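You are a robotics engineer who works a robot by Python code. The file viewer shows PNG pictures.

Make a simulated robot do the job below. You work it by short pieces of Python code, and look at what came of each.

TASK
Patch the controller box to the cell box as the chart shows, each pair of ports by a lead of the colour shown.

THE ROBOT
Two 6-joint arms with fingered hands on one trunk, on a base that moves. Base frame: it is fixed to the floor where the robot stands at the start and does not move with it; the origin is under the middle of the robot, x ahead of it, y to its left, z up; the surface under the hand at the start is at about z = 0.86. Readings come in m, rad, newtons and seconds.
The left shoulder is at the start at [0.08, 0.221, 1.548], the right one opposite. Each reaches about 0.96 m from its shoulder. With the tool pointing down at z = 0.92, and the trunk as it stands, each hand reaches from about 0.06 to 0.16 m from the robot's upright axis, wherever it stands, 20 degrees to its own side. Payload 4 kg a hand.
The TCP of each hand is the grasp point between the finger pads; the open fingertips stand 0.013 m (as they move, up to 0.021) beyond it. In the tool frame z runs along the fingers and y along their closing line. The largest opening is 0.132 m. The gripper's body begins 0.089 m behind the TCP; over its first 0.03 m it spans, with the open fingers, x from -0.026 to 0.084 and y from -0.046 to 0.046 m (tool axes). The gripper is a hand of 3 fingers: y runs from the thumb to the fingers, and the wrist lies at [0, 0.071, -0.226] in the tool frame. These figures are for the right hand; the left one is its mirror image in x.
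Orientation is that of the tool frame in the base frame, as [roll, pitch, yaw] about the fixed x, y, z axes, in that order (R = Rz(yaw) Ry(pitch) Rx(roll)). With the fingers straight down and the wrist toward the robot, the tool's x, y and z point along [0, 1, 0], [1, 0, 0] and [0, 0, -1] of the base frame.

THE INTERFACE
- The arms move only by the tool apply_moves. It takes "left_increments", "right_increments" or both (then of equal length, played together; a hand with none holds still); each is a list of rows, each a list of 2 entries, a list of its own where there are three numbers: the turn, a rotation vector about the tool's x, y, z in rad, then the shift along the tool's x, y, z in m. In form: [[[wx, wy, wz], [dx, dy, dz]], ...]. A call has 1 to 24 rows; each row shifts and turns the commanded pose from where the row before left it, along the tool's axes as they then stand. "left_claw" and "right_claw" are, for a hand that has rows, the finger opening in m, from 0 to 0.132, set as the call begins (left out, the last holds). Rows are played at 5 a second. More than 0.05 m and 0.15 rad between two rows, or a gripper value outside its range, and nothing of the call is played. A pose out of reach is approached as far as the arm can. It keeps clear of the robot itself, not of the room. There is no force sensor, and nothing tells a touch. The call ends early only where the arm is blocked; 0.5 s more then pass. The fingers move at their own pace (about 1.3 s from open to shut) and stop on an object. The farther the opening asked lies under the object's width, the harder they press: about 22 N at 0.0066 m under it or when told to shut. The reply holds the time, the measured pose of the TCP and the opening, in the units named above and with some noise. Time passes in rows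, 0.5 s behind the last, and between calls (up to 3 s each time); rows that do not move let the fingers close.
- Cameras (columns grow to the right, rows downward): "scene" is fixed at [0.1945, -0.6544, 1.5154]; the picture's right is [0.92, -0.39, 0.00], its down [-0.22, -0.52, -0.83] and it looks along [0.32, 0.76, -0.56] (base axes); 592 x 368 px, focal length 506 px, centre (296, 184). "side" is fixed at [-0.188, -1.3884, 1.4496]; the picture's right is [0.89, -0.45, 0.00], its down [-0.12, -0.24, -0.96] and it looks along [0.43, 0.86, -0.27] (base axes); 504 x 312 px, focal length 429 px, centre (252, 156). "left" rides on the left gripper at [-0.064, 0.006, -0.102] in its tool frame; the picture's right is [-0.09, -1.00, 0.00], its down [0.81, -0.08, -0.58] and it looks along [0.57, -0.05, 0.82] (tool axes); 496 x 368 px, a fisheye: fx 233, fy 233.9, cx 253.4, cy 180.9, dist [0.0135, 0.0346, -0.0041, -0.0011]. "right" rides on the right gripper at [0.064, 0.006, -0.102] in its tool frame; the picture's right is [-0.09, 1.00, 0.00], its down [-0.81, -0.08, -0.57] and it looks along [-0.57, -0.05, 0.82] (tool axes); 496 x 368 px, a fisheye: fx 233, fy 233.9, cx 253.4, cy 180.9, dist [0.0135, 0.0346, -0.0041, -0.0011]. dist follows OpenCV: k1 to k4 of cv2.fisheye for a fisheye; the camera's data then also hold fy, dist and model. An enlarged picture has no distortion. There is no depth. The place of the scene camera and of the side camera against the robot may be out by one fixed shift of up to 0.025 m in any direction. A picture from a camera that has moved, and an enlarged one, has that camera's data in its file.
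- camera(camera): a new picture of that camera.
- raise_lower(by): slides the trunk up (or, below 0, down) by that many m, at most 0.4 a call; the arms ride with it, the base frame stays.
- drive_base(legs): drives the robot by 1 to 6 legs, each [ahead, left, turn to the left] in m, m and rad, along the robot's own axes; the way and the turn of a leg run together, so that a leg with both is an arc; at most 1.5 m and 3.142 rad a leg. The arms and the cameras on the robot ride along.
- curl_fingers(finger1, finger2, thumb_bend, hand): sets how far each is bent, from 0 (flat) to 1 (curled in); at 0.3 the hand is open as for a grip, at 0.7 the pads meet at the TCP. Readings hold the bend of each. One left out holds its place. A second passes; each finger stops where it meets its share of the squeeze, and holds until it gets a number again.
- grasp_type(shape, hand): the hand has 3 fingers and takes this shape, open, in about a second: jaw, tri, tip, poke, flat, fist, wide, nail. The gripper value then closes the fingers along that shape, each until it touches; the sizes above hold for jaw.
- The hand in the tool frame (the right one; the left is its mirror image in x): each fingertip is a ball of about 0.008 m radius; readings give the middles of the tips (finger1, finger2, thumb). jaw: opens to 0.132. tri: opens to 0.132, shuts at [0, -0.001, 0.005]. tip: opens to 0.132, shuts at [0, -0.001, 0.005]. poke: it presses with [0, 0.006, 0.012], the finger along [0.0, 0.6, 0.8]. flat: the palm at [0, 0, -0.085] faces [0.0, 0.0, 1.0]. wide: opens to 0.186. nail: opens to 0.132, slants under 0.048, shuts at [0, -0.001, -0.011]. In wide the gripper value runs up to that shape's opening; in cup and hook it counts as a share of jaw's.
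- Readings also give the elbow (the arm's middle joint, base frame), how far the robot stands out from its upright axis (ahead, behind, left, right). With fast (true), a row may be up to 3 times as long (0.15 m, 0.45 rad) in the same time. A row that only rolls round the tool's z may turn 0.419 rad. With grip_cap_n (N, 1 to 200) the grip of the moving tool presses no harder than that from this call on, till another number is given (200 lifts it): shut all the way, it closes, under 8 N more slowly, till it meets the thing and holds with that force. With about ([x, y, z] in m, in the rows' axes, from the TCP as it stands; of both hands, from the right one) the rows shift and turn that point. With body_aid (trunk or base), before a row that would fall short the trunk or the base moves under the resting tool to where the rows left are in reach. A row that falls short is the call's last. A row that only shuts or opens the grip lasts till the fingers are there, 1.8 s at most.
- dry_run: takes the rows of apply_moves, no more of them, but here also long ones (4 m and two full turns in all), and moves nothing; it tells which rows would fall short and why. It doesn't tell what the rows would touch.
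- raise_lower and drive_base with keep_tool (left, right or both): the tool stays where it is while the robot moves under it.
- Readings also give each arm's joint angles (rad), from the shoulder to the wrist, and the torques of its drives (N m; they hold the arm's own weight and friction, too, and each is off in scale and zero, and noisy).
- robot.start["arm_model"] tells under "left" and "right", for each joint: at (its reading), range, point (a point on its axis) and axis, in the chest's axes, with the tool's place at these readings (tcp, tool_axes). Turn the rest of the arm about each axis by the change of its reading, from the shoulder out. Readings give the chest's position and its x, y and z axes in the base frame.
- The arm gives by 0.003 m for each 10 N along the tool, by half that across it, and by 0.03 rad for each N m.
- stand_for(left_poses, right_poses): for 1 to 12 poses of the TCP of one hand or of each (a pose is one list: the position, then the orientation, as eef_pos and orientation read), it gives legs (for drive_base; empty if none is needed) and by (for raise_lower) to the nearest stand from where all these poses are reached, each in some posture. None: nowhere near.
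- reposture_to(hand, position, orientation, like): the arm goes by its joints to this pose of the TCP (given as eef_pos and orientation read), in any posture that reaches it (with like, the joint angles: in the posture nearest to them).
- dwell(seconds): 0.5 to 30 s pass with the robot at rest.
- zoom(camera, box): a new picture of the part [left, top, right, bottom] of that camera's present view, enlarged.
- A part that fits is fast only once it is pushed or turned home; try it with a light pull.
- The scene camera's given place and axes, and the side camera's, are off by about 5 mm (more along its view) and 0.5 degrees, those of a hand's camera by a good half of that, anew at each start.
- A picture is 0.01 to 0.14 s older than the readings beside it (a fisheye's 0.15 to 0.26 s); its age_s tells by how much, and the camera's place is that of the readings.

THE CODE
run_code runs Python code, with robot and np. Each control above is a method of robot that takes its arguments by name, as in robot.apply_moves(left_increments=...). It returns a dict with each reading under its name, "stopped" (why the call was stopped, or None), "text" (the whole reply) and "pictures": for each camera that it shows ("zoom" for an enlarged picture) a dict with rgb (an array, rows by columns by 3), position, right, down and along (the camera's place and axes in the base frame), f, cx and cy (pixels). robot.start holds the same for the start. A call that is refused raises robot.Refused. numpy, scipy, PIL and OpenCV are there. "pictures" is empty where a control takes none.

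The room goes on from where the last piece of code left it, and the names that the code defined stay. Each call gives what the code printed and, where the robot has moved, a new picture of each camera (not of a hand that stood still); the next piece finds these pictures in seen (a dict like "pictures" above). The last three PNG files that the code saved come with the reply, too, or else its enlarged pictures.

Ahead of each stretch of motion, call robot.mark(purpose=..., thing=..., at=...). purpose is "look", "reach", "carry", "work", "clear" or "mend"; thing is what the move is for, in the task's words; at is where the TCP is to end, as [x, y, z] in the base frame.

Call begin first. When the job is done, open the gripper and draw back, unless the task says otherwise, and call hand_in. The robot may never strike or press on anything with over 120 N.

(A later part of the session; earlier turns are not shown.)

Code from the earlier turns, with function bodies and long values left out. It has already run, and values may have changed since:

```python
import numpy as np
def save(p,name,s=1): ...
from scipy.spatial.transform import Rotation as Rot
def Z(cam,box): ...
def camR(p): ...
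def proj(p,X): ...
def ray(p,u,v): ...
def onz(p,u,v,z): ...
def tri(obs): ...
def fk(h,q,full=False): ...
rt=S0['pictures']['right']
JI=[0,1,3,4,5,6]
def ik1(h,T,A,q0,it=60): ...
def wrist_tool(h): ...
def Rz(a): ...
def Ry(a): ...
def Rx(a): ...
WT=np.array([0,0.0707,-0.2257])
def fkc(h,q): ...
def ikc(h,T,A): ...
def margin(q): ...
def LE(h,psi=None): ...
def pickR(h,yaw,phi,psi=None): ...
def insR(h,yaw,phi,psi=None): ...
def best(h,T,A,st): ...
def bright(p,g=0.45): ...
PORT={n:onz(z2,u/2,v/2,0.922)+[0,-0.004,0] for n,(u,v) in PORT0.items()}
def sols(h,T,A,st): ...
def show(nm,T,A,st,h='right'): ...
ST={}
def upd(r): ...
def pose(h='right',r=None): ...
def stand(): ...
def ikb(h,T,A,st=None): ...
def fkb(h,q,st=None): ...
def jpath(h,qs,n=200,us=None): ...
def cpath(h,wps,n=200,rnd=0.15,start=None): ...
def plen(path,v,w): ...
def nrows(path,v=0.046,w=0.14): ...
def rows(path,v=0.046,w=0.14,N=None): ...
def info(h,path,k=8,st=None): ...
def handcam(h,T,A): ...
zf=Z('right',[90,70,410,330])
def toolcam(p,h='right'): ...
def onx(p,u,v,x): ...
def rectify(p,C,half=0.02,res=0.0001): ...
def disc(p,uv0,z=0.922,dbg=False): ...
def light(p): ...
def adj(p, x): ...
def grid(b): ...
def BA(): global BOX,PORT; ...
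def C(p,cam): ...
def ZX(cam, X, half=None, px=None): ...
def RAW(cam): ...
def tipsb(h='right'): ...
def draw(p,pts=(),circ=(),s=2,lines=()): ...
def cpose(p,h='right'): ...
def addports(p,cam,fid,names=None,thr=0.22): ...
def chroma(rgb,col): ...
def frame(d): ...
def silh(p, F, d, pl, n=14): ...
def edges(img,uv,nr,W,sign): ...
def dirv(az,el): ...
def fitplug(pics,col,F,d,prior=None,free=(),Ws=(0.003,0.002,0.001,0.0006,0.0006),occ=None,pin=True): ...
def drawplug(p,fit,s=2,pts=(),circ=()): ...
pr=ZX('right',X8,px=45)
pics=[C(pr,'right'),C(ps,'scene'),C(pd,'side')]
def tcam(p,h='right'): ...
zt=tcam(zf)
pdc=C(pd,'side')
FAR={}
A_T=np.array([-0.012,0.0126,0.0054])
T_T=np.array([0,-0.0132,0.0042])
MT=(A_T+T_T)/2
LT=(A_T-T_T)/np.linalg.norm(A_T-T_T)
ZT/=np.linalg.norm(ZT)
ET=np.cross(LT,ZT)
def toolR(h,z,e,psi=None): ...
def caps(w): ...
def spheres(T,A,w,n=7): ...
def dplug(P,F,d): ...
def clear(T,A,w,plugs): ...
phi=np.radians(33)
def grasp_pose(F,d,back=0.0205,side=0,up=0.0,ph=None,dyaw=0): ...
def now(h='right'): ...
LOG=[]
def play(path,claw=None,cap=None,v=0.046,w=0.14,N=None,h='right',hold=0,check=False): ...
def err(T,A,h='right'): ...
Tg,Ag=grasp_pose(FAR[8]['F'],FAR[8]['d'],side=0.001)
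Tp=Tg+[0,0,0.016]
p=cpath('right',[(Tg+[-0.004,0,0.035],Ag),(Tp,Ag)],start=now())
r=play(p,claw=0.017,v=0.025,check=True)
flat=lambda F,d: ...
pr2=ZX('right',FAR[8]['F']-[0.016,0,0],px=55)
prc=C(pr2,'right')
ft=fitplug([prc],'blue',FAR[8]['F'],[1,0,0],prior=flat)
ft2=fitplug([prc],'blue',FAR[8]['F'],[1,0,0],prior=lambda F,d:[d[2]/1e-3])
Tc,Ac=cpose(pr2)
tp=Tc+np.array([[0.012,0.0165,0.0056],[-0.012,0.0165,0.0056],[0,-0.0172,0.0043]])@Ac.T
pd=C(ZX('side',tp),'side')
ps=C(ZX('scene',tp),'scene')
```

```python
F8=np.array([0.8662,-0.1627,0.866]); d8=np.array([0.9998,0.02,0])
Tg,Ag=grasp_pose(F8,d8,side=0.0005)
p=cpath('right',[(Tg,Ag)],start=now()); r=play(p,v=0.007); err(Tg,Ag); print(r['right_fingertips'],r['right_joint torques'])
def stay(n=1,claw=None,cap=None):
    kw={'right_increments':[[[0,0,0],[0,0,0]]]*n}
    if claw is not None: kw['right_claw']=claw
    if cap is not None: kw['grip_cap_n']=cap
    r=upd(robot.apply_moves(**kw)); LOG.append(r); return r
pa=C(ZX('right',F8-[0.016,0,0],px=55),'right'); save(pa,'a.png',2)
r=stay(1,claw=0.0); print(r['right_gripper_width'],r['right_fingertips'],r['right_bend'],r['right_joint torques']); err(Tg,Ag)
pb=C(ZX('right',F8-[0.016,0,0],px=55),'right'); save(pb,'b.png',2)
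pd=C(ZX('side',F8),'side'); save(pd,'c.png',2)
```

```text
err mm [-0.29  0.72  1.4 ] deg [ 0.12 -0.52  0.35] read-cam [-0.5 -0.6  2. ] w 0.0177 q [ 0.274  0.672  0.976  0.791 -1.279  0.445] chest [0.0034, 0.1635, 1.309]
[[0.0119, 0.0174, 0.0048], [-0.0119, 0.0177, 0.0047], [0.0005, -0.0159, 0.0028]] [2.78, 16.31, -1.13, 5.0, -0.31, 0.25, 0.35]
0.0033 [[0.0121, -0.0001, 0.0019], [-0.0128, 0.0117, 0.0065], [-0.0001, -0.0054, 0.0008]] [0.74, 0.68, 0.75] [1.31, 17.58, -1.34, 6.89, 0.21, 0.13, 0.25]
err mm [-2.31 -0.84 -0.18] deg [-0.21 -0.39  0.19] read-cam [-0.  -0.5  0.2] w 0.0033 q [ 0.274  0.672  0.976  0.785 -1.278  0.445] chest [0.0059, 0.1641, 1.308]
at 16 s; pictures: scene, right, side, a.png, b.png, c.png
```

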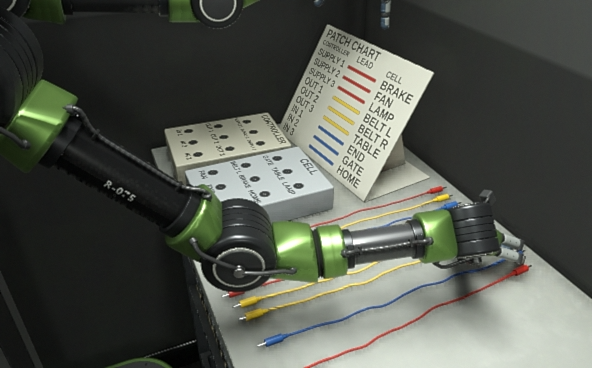

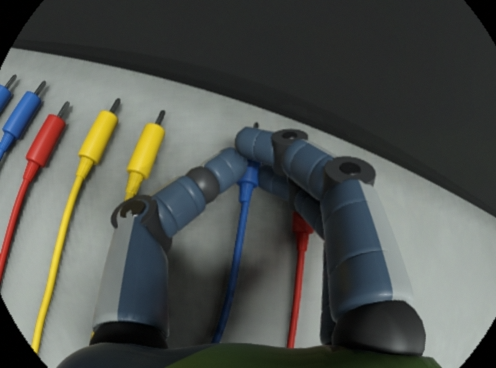

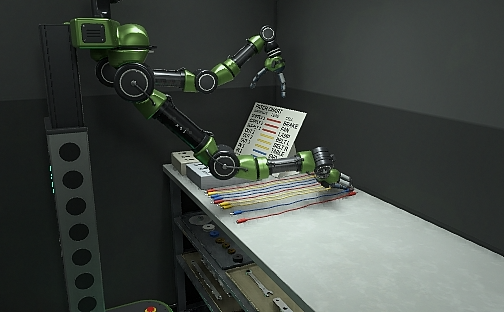

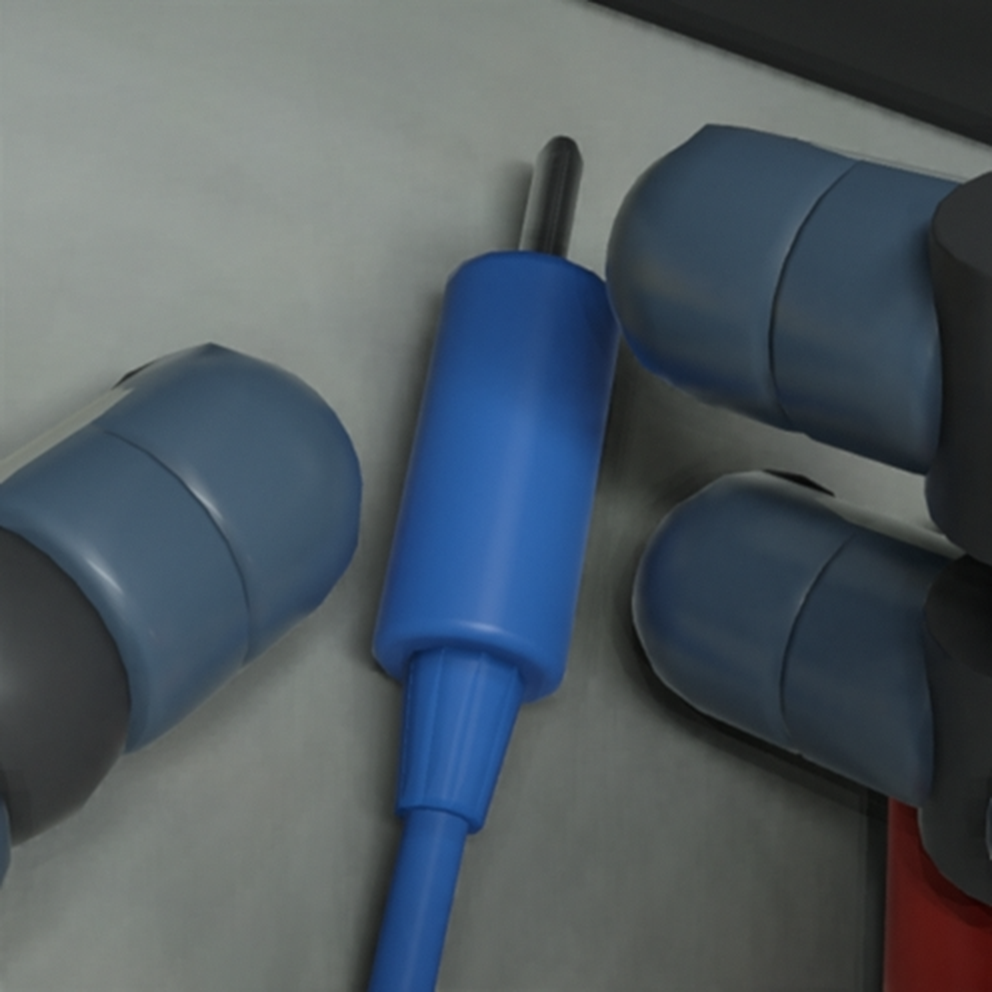

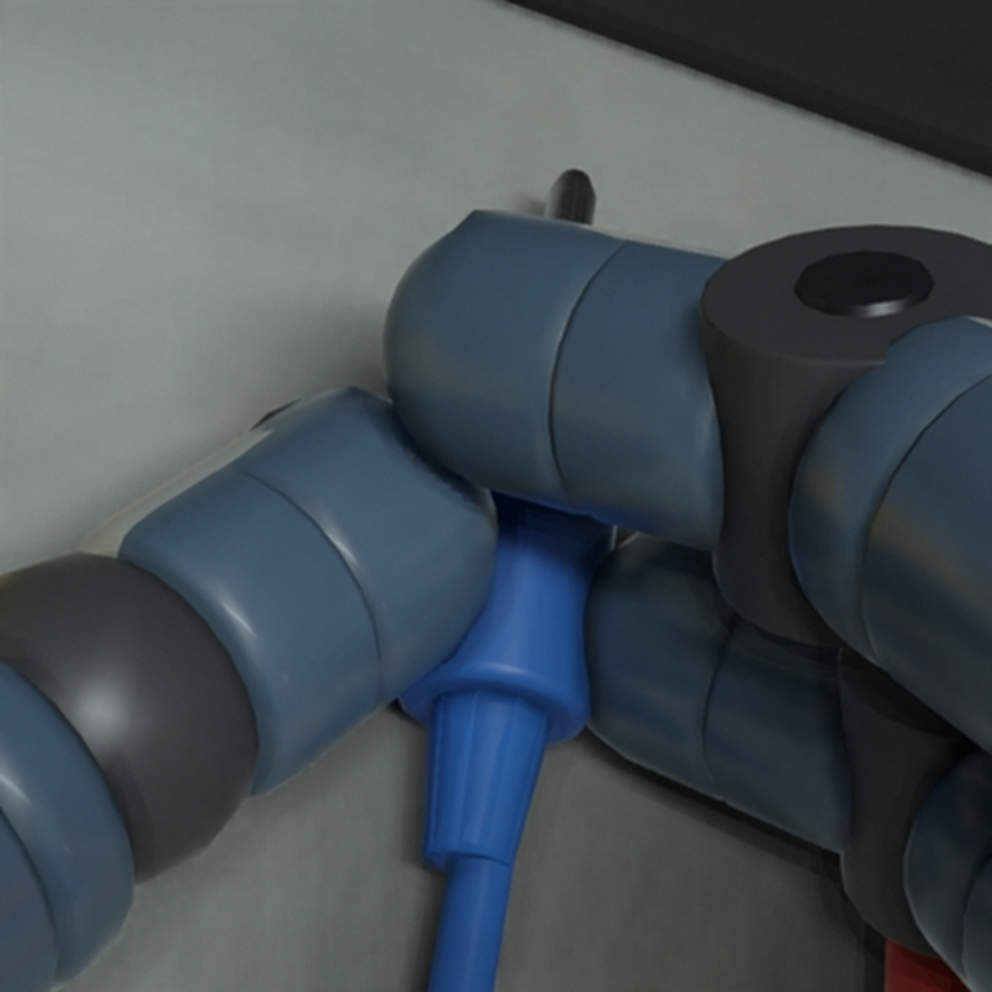

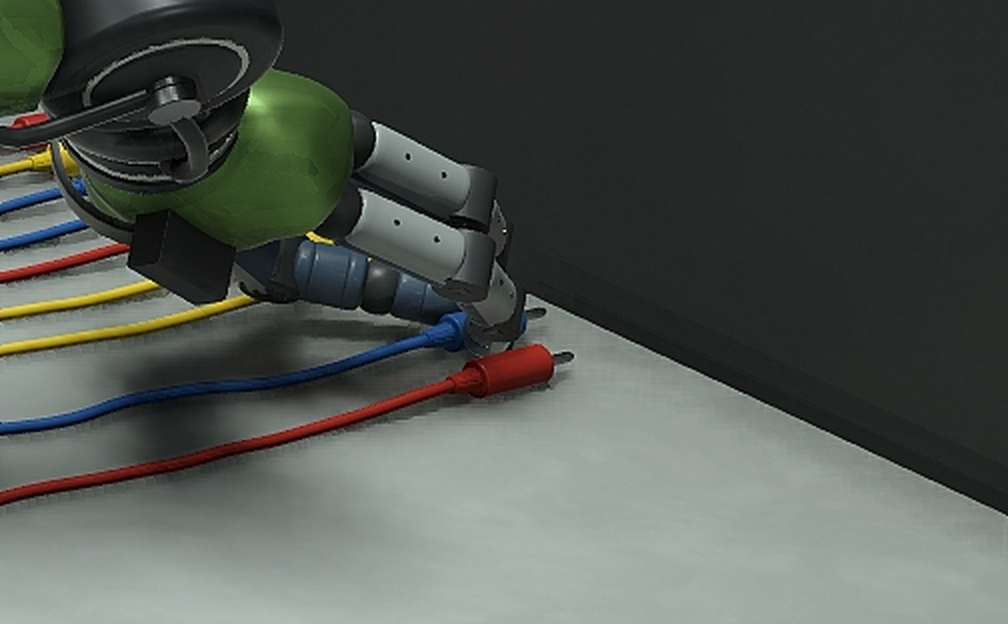

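```python
def intool(p): 
    q=dict(p); c=C(toolcam(p),'right'); 
    for k in('position','right','down','along'): q[k]=c[k]
    return q
PT=np.sin(phi)*ET+np.cos(phi)*ZT; UPT=np.cos(phi)*ET-np.sin(phi)*ZT
def rel(X): X=np.array(X)-MT; return (np.array([X@PT,X@LT,X@UPT]).T*1e3).round(2)
fa=fitplug([intool(pa)],'blue',MT+0.0205*PT-0.002*UPT,PT,prior=lambda F,d:[(d@UPT)/0.003]); print('before: along, lateral, up',rel(fa['F']),fa['d']@np.c_[PT,LT,UPT],fa['inl'],fa['n'])
print('tips before',rel([[0.0119, 0.0174, 0.0048], [-0.0119, 0.0177, 0.0047], [0.0005, -0.0159, 0.0028]]))
print('tips after',rel(r['right_fingertips']))
pbt=intool(pb)
for up in (-0.004,-0.002,0,0.002):
    def hit(u,v):
        d=ray(pbt,u/2,v/2); return pbt['position']+d*((MT+up*UPT-pbt['position'])@UPT)/(d@UPT)
    print(up,rel(hit(575,170)),rel(hit(470,862)))
save(drawplug(intool(pa),fa),'a.png')
save(drawplug(pbt,fa,circ=[(np.array(t),0.008) for t in r['right_fingertips']]),'b.png')
```

```text
before: along, lateral, up [20.03  0.36 -1.96] [ 1.      0.0048 -0.0033] 45 64
tips before [[ 12.6    8.49  20.07]
 [  0.47  18.79   2.37]
 [ -1.45 -16.96   0.13]]
tips after [[ 6.82 -7.57 15.24]
 [ 0.34 13.81 -1.54]
 [-1.36 -7.27  4.7 ]]
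-0.004 [36.42  0.8  -4.  ] [-16.6    1.91  -4.  ]
-0.002 [34.88  0.36 -2.  ] [-17.23   1.45  -2.  ]
0 [33.35 -0.08 -0.  ] [-17.86   0.99  -0.  ]
0.002 [31.82 -0.52  2.  ] [-18.49   0.53   2.  ]
at 16 s; pictures: a.png, b.png
```

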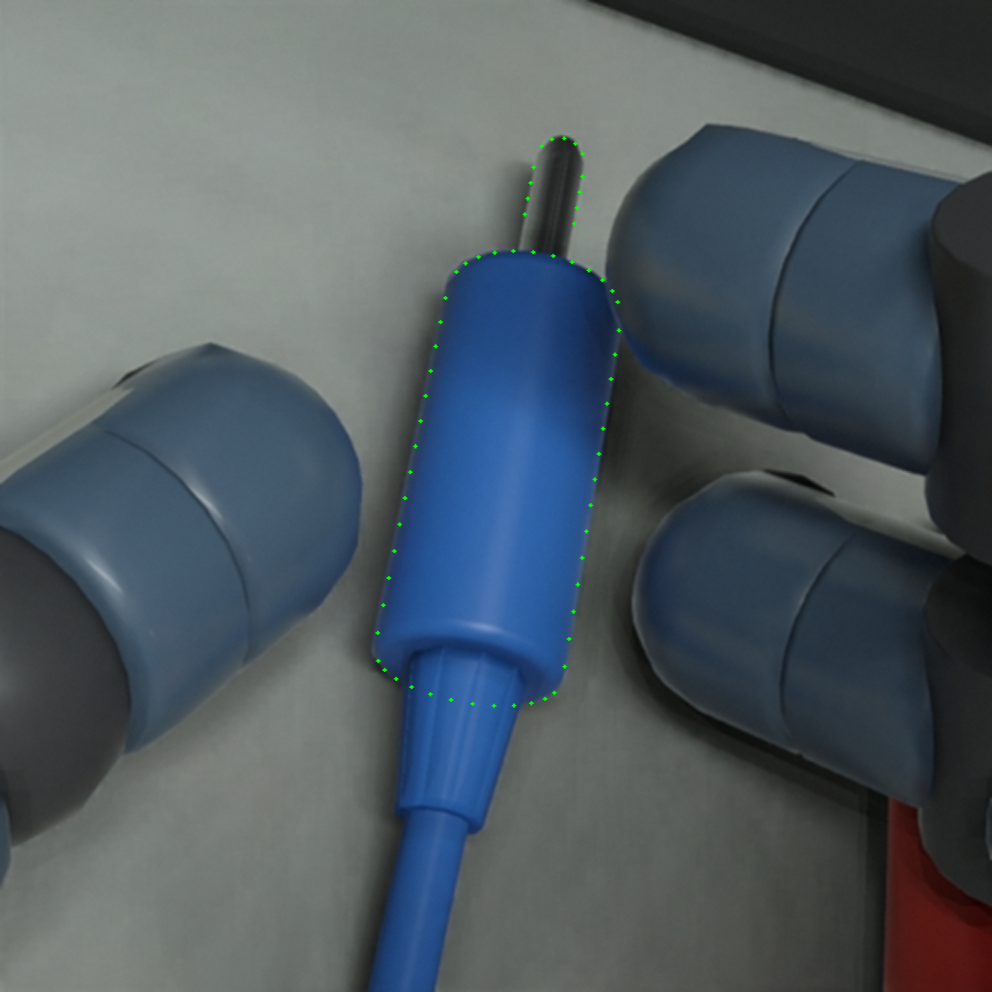

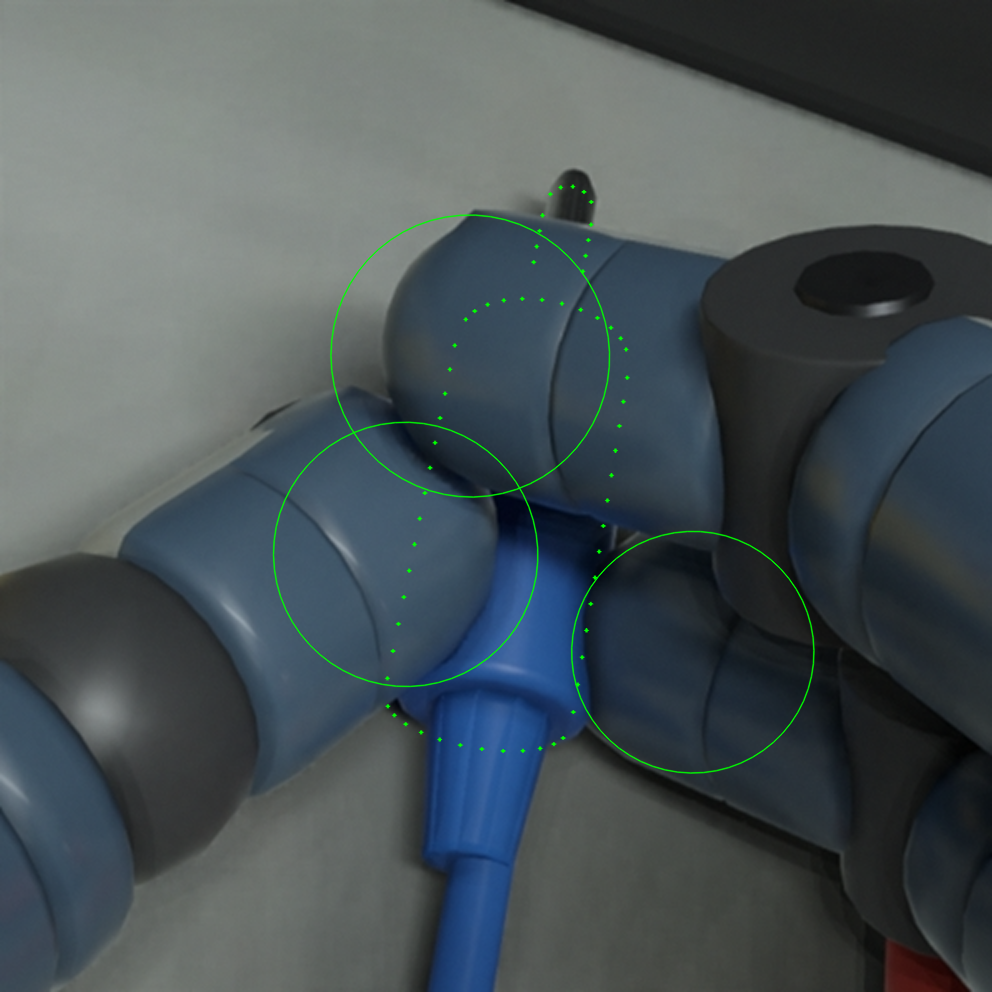

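```python
robot.mark(purpose='mend',thing='blue lead, far plug',at=Tg.tolist())
def curl(**k):
    r=upd(robot.curl_fingers(hand='right',**k)); LOG.append(r); print('bend',r['right_bend'],'tips rel',rel(r['right_fingertips']).tolist(),'w',r['right_gripper_width']); return r
def handzoom(px=55):
    uv=proj(tcam(rt),MT+0.008*PT)[0]
    return Z('right',[uv[0]-px,uv[1]-px,uv[0]+px,uv[1]+px])
def tipc(): return [(np.array(t),0.008) for t in ST['right_fingertips']]
r=curl(finger1=0.63,finger2=0.66,thumb_bend=0.655)
pa=intool(handzoom()); fa=fitplug([pa],'blue',fa['F'],PT,prior=lambda F,d:[(d@UPT)/0.003]); print(rel(fa['F']),fa['d']@np.c_[PT,LT,UPT],fa['inl'],fa['n']); save(drawplug(pa,fa,circ=tipc()),'a.png')
r=curl(finger2=0.695,thumb_bend=0.688)
pb=intool(handzoom()); fb=fitplug([pb],'blue',fa['F'],PT,prior=lambda F,d:[(d@UPT)/0.03],occ=tipc()); print(rel(fb['F']),fb['d']@np.c_[PT,LT,UPT],fb['inl'],fb['n']); save(drawplug(pb,fb,circ=tipc()),'b.png')
```

```text
bend [0.64, 0.67, 0.6] tips rel [[13.24, 9.55, 19.84], [0.92, 14.64, -0.39], [-3.17, -25.96, -5.23]] w 0.0309
[19.5  -2.74 -4.52] [ 0.999  -0.0455 -0.0046] 53 65
bend [0.64, 0.68, 0.7] tips rel [[13.24, 9.55, 19.84], [-0.0, 11.64, -0.39], [2.55, -12.05, -0.5]] w 0.0171
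[21.18  1.04 -1.3 ] [ 0.9988  0.0475 -0.0074] 41 51
at 19 s; pictures: scene, right, side, a.png, b.png
```

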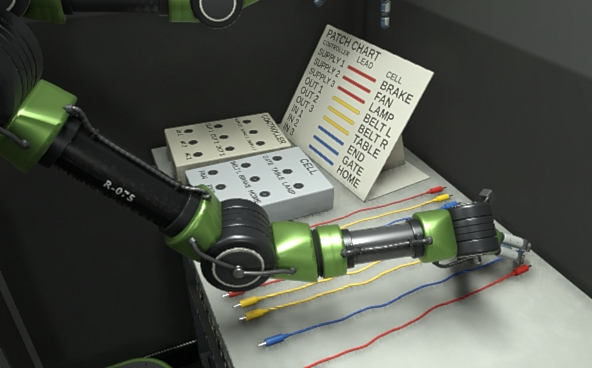

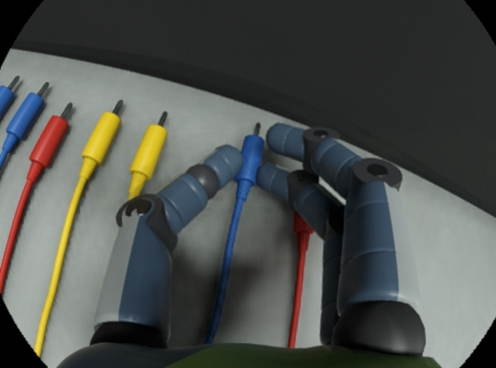

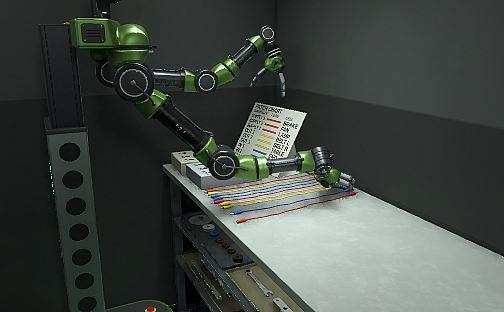

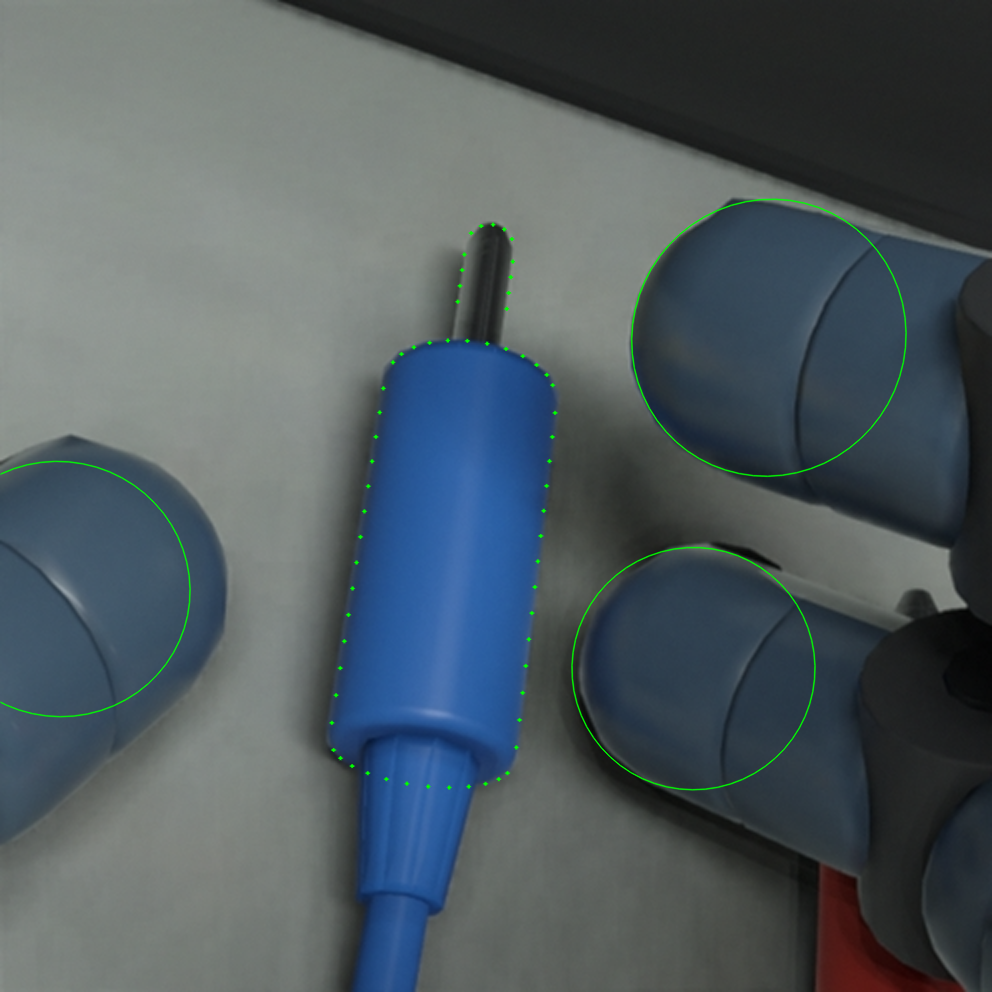

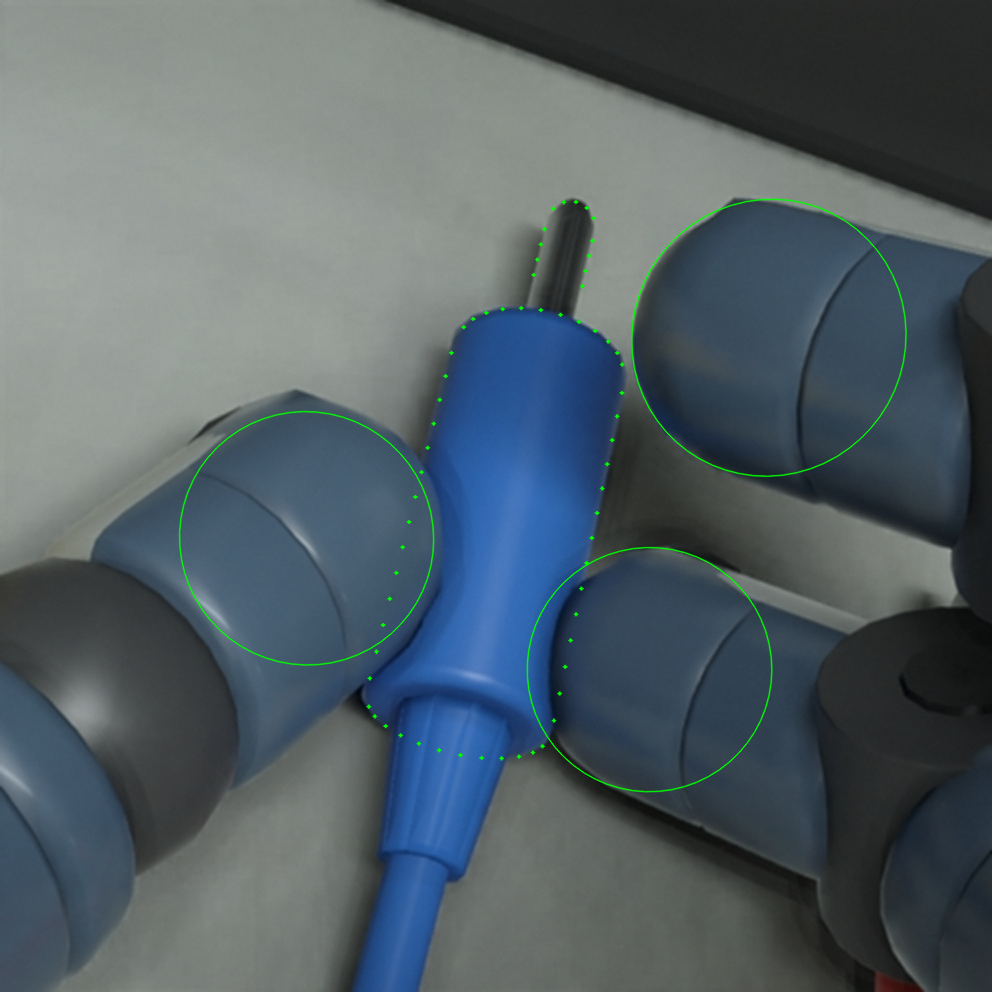

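```python
robot.mark(purpose='carry',thing='blue lead, far plug to HOME',at=(PORT['HOME']+[0,0,0.06]).tolist())
T,A=pose(); p=cpath('right',[(T+[-0.006,0,0.03],A)]); r=play(p,v=0.012)
print(r['right_bend'],rel(r['right_fingertips']).tolist())
def inhand(col,F0,d0,name=None,Ws=(0.003,0.002,0.001,0.0006,0.0006),px=55):
    raw=handzoom(px); pb=intool(raw); oc=[(t,0.0095) for t,_ in tipc()]
    fb=fitplug([pb],col,F0,d0,occ=oc,Ws=Ws)
    print('in hand',rel(fb['F']),'dir deg (lat,up)',np.degrees([fb['d']@LT,fb['d']@UPT]).round(1),'tip',rel(fb['tip']),fb['inl'],fb['n'])
    if name: save(drawplug(pb,fb,circ=tipc()),name)
    fb['raw']=raw; return fb
fb=inhand('blue',fb['F'],fb['d'],'a.png')
pd=C(ZX('side',T),'side'); save(pd,'b.png',2)
```

```text
[0.64, 0.7, 0.7] [[13.24, 9.55, 19.84], [-1.37, 11.66, -2.12], [2.9, -11.59, -0.48]]
in hand [17.94 -0.66  3.42] dir deg (lat,up) [ 1.9 18.7] tip [30.22 -0.23  7.65] 18 35
at 20 s; pictures: scene, right, side, a.png, b.png
```

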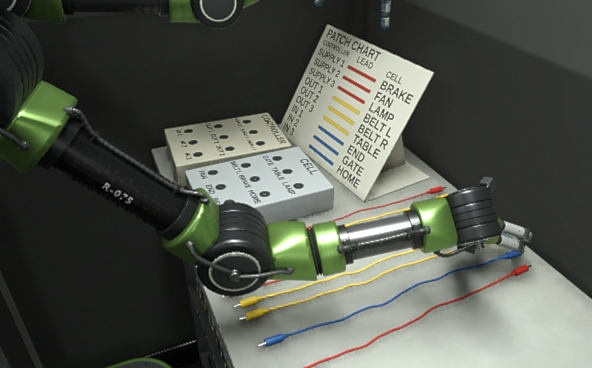

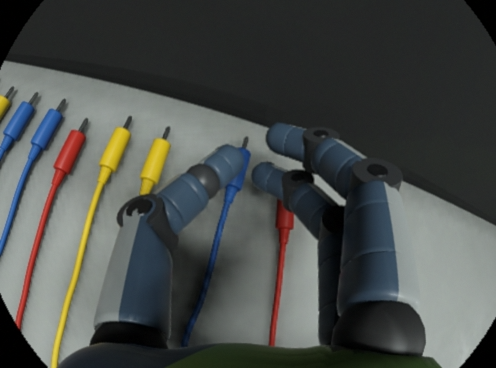

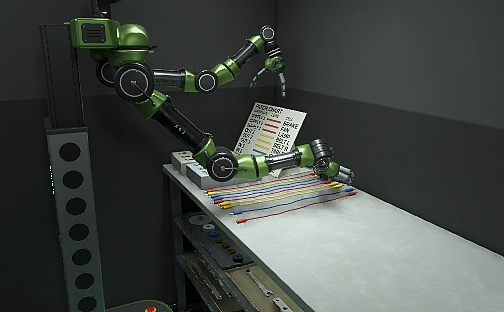

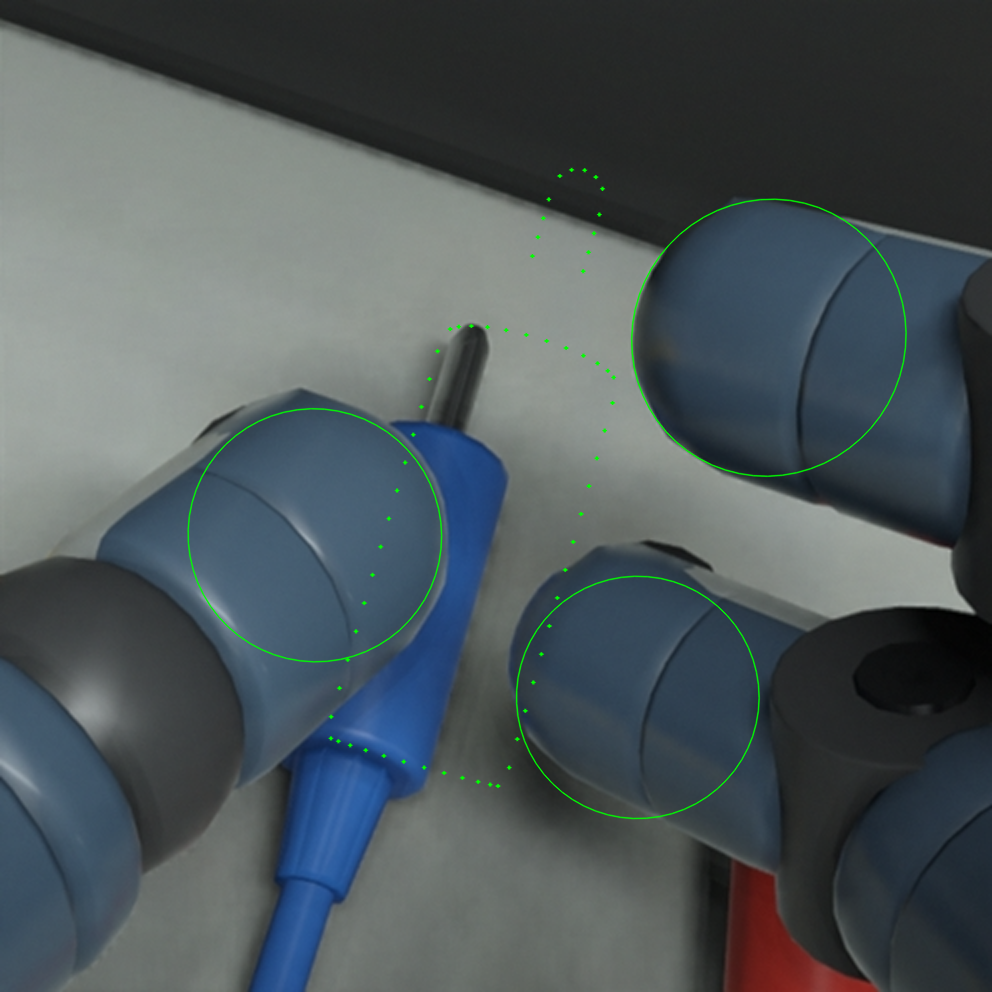

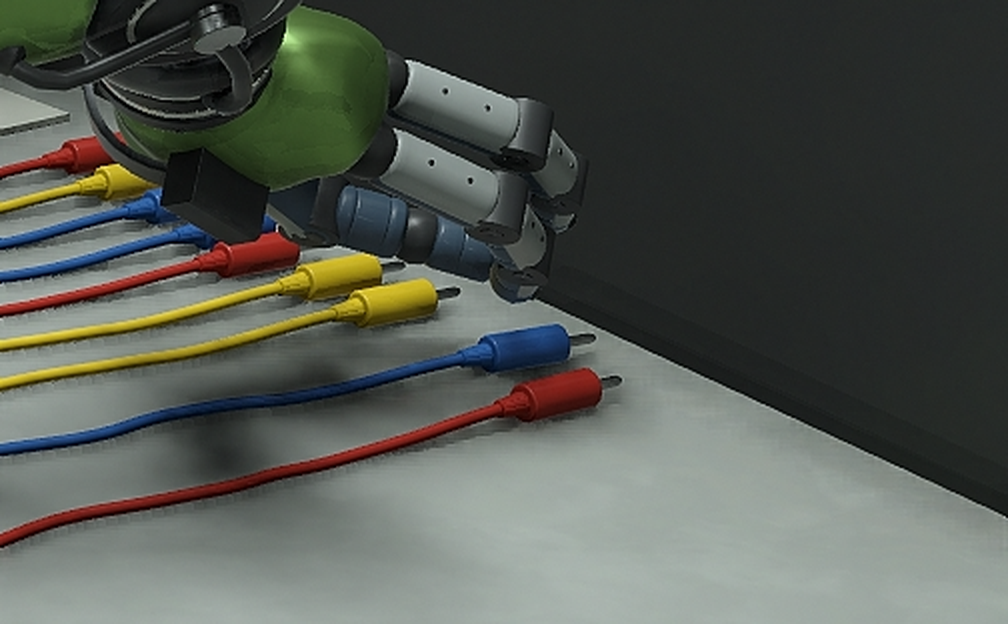

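```python
robot.mark(purpose='mend',thing='blue lead, far plug',at=(Tg+[0,0,0.06]).tolist())
T,A=pose(); p=cpath('right',[(T+[-0.004,0,0.035],A)]); r=play(p,v=0.02)
r=upd(robot.grasp_type(shape='nail',hand='right')); print(r['right_fingertips'],r['right_bend'],r['right_gripper_width'])
r=stay(1,claw=0.022); print(r['right_fingertips'],r['right_bend'],r['right_gripper_width'])
```

```text
[[0.0123, 0.0726, 0.0062], [-0.0126, 0.0652, 0.0078], [0.0001, -0.0714, 0.0052]] [0.31, 0.34, 0.31] 0.1302
[[0.0121, 0.0179, -0.0104], [-0.0121, 0.0183, -0.0111], [-0.0005, -0.0185, -0.013]] [0.7, 0.7, 0.49] 0.0208
at 25 s; pictures: scene, right, side
```

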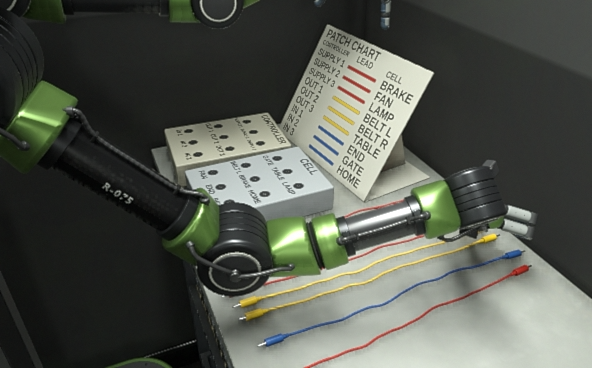

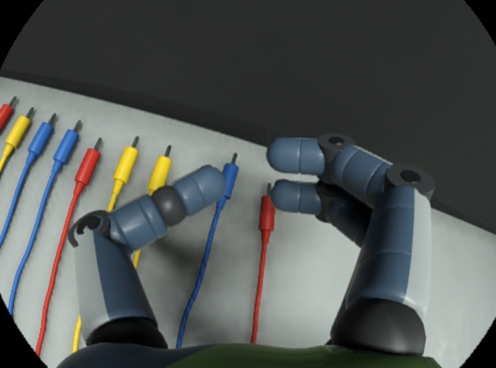

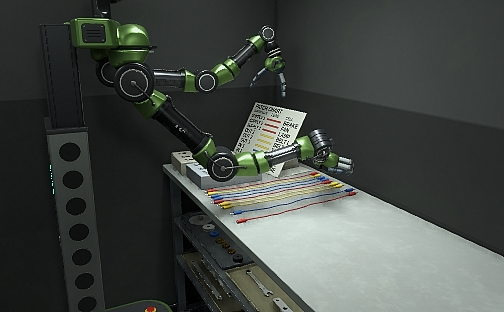

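```python
za=Z('right',[150,90,360,270]); save(draw(intool(za),circ=tipc()),'a.png')
tp=tipsb(); pd=C(ZX('side',tp),'side'); save(bright(pd,0.6),'b.png',2); ps=C(ZX('scene',tp),'scene'); save(bright(ps,0.6),'c.png',2)
```

```text
at 25 s; pictures: a.png, b.png, c.png
```

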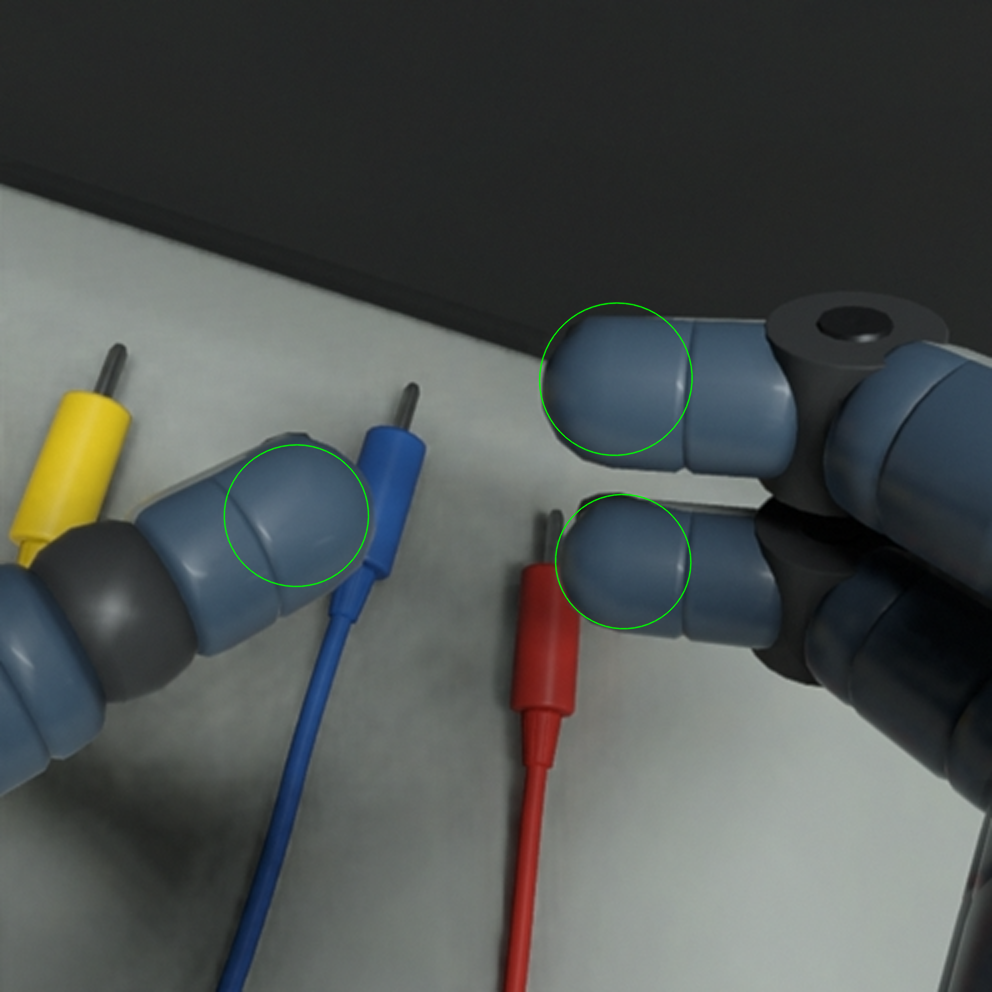

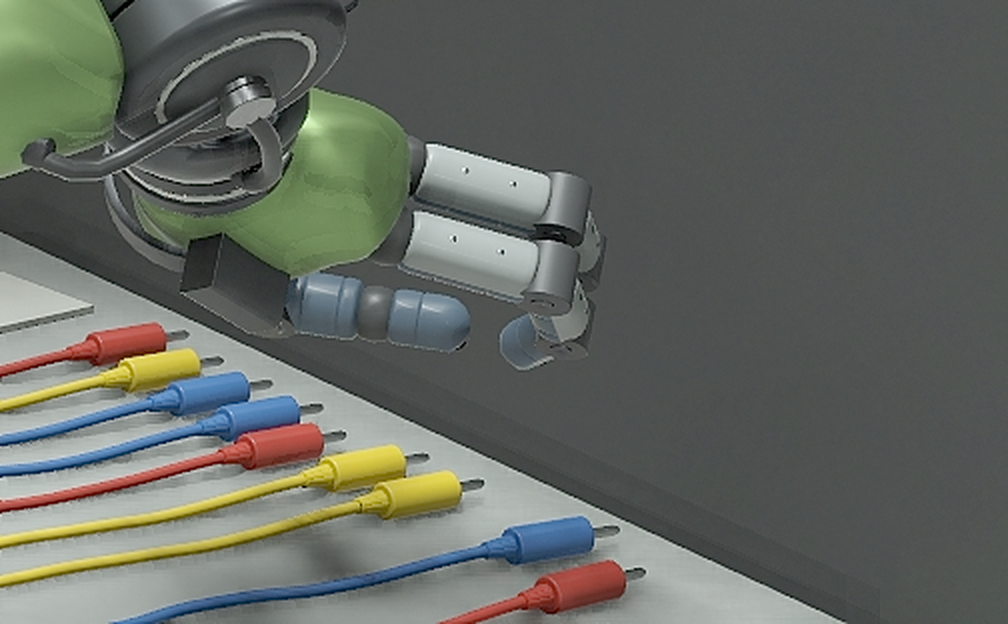

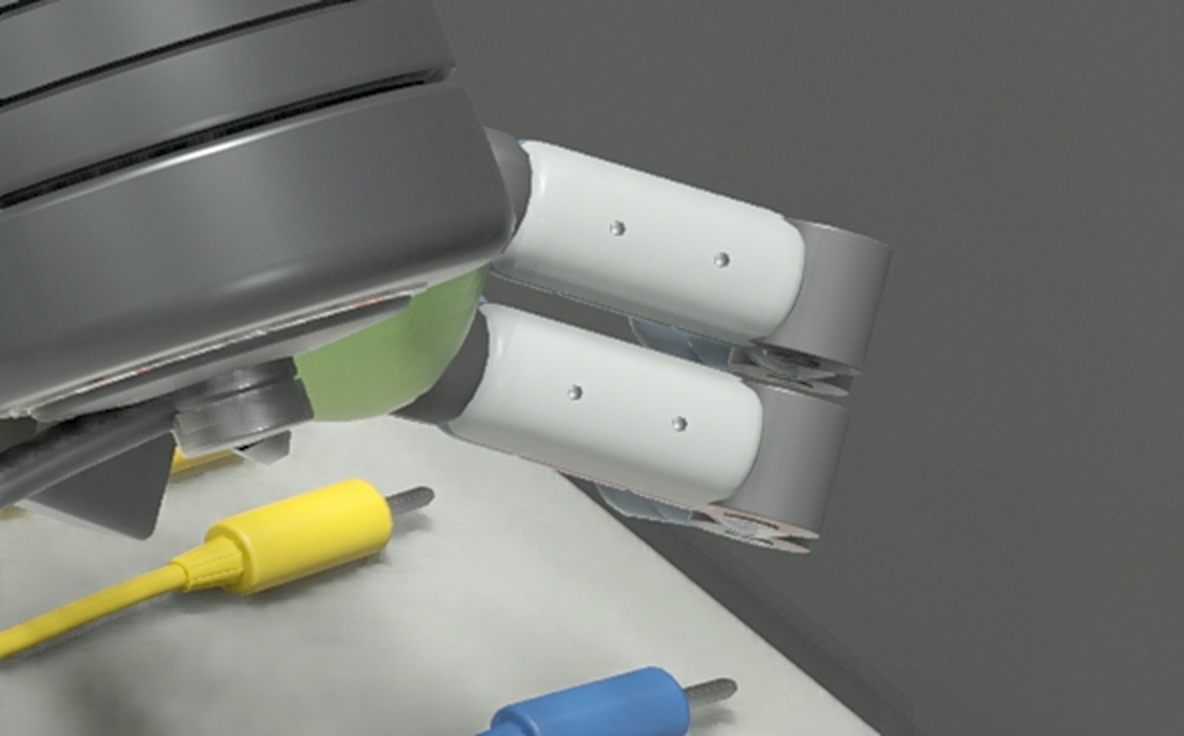

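```python
ps=C(ZX('scene',F8-[0.014,0,0]),'scene')
ft=fitplug([ps],'blue',F8,[1,0,0],prior=flat,Ws=(0.005,0.004,0.003,0.002,0.001,0.0006)); print('scene now',ft['F'],ft['d'],ft['inl'],ft['n'])
ft=fitplug([pics[1]],'blue',F8,[1,0,0],prior=flat,Ws=(0.005,0.004,0.003,0.002,0.001,0.0006)); print('scene before',ft['F'],ft['d'],ft['inl'],ft['n'])
pr3=C(ZX('right',FAR[7]['F']-[0.014,0,0],px=45),'right')
ft=fitplug([pr3],'yellow',FAR[7]['F'],[1,0,0],prior=lambda F,d:[d[2]/1e-3]); print('yellow 7 free z',ft['F'],ft['d'],ft['inl'],ft['n'])
zt=intool(za)
print('thumb dip',onx(zt,115/2,612/2,0),'f1 dip',onx(zt,856/2,324/2,0.021))
zt=intool(Z('right',[60,130,440,260])); save(zt,'a.png',2)
for r_ in LOG: print(r_['time'],r_['right_eef_pos'],r_['right_bend'],r_['right_gripper_width'],r_['right_fingertips'],np.array(r_['right_joint torques'])[JI])
z9=Z('side',[332,160,372,185]); print(z9['f']); save(bright(z9,0.7),'b.png',2)
save(bright(Z('right',[255,125,325,220]),0.7),'c.png',2)
```

```text
scene now [ 0.8661 -0.1646  0.866 ] [ 0.9975 -0.0708  0.0001] 62 62
scene before [ 0.8668 -0.1645  0.866 ] [1.     0.006  0.0001] 62 63
yellow 7 free z [ 0.8532 -0.1078  0.8702] [ 1.     -0.0011  0.0001] 47 59
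thumb dip [ 0.     -0.0347 -0.0282] f1 dip [ 0.021   0.0391 -0.0199]
13.6 [0.8433, -0.1606, 0.8915] [0.65, 0.65, 0.66] 0.0165 [[0.0119, 0.0174, 0.0048], [-0.0119, 0.0177, 0.0047], [0.0004, -0.0172, 0.0039]] [ 1.37 20.24  8.    0.58  0.53 -0.02]
15.1 [0.8439, -0.16, 0.8786] [0.65, 0.65, 0.65] 0.0177 [[0.0119, 0.0174, 0.0048], [-0.0119, 0.0177, 0.0047], [0.0005, -0.0159, 0.0028]] [ 2.78 16.31  5.   -0.31  0.25  0.35]
16.4 [0.8424, -0.1615, 0.8752] [0.74, 0.68, 0.75] 0.0033 [[0.0121, -0.0001, 0.0019], [-0.0128, 0.0117, 0.0065], [-0.0001, -0.0054, 0.0008]] [ 1.31 17.58  6.89  0.21  0.13  0.25]
17.5 [0.8433, -0.1639, 0.8819] [0.64, 0.67, 0.6] 0.0309 [[0.0116, 0.0184, 0.0055], [-0.012, 0.013, 0.0064], [-0.0006, -0.0264, 0.0039]] [-1.23 11.62  2.07 -0.08 -1.34  0.48]
18.9 [0.8429, -0.1611, 0.8787] [0.64, 0.68, 0.7] 0.0171 [[0.0116, 0.0184, 0.0055], [-0.0112, 0.0101, 0.0055], [0.0, -0.0109, 0.0067]] [ 2.26 16.11  5.7  -0.22  0.2   0.36]
20.4 [0.8372, -0.162, 0.9041] [0.64, 0.7, 0.7] 0.0164 [[0.0116, 0.0184, 0.0055], [-0.0132, 0.0092, 0.0053], [0.0, -0.0104, 0.007]] [ 1.46 20.25  7.81  0.63  0.65 -0.07]
21.4 [0.8325, -0.1617, 0.9382] [0.64, 0.69, 0.7] 0.0164 [[0.0116, 0.0184, 0.0055], [-0.0115, 0.0104, 0.0051], [0.0, -0.0104, 0.007]] [ 1.64 20.13  8.21  0.64  0.53  0.  ]
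24.7 [0.833, -0.1615, 0.9388] [0.7, 0.7, 0.49] 0.0208 [[0.0121, 0.0179, -0.0104], [-0.0121, 0.0183, -0.0111], [-0.0005, -0.0185, -0.013]] [ 1.3  19.68  7.92  0.55  0.61 -0.05]
5349.0
at 25 s; pictures: a.png, b.png, c.png
```

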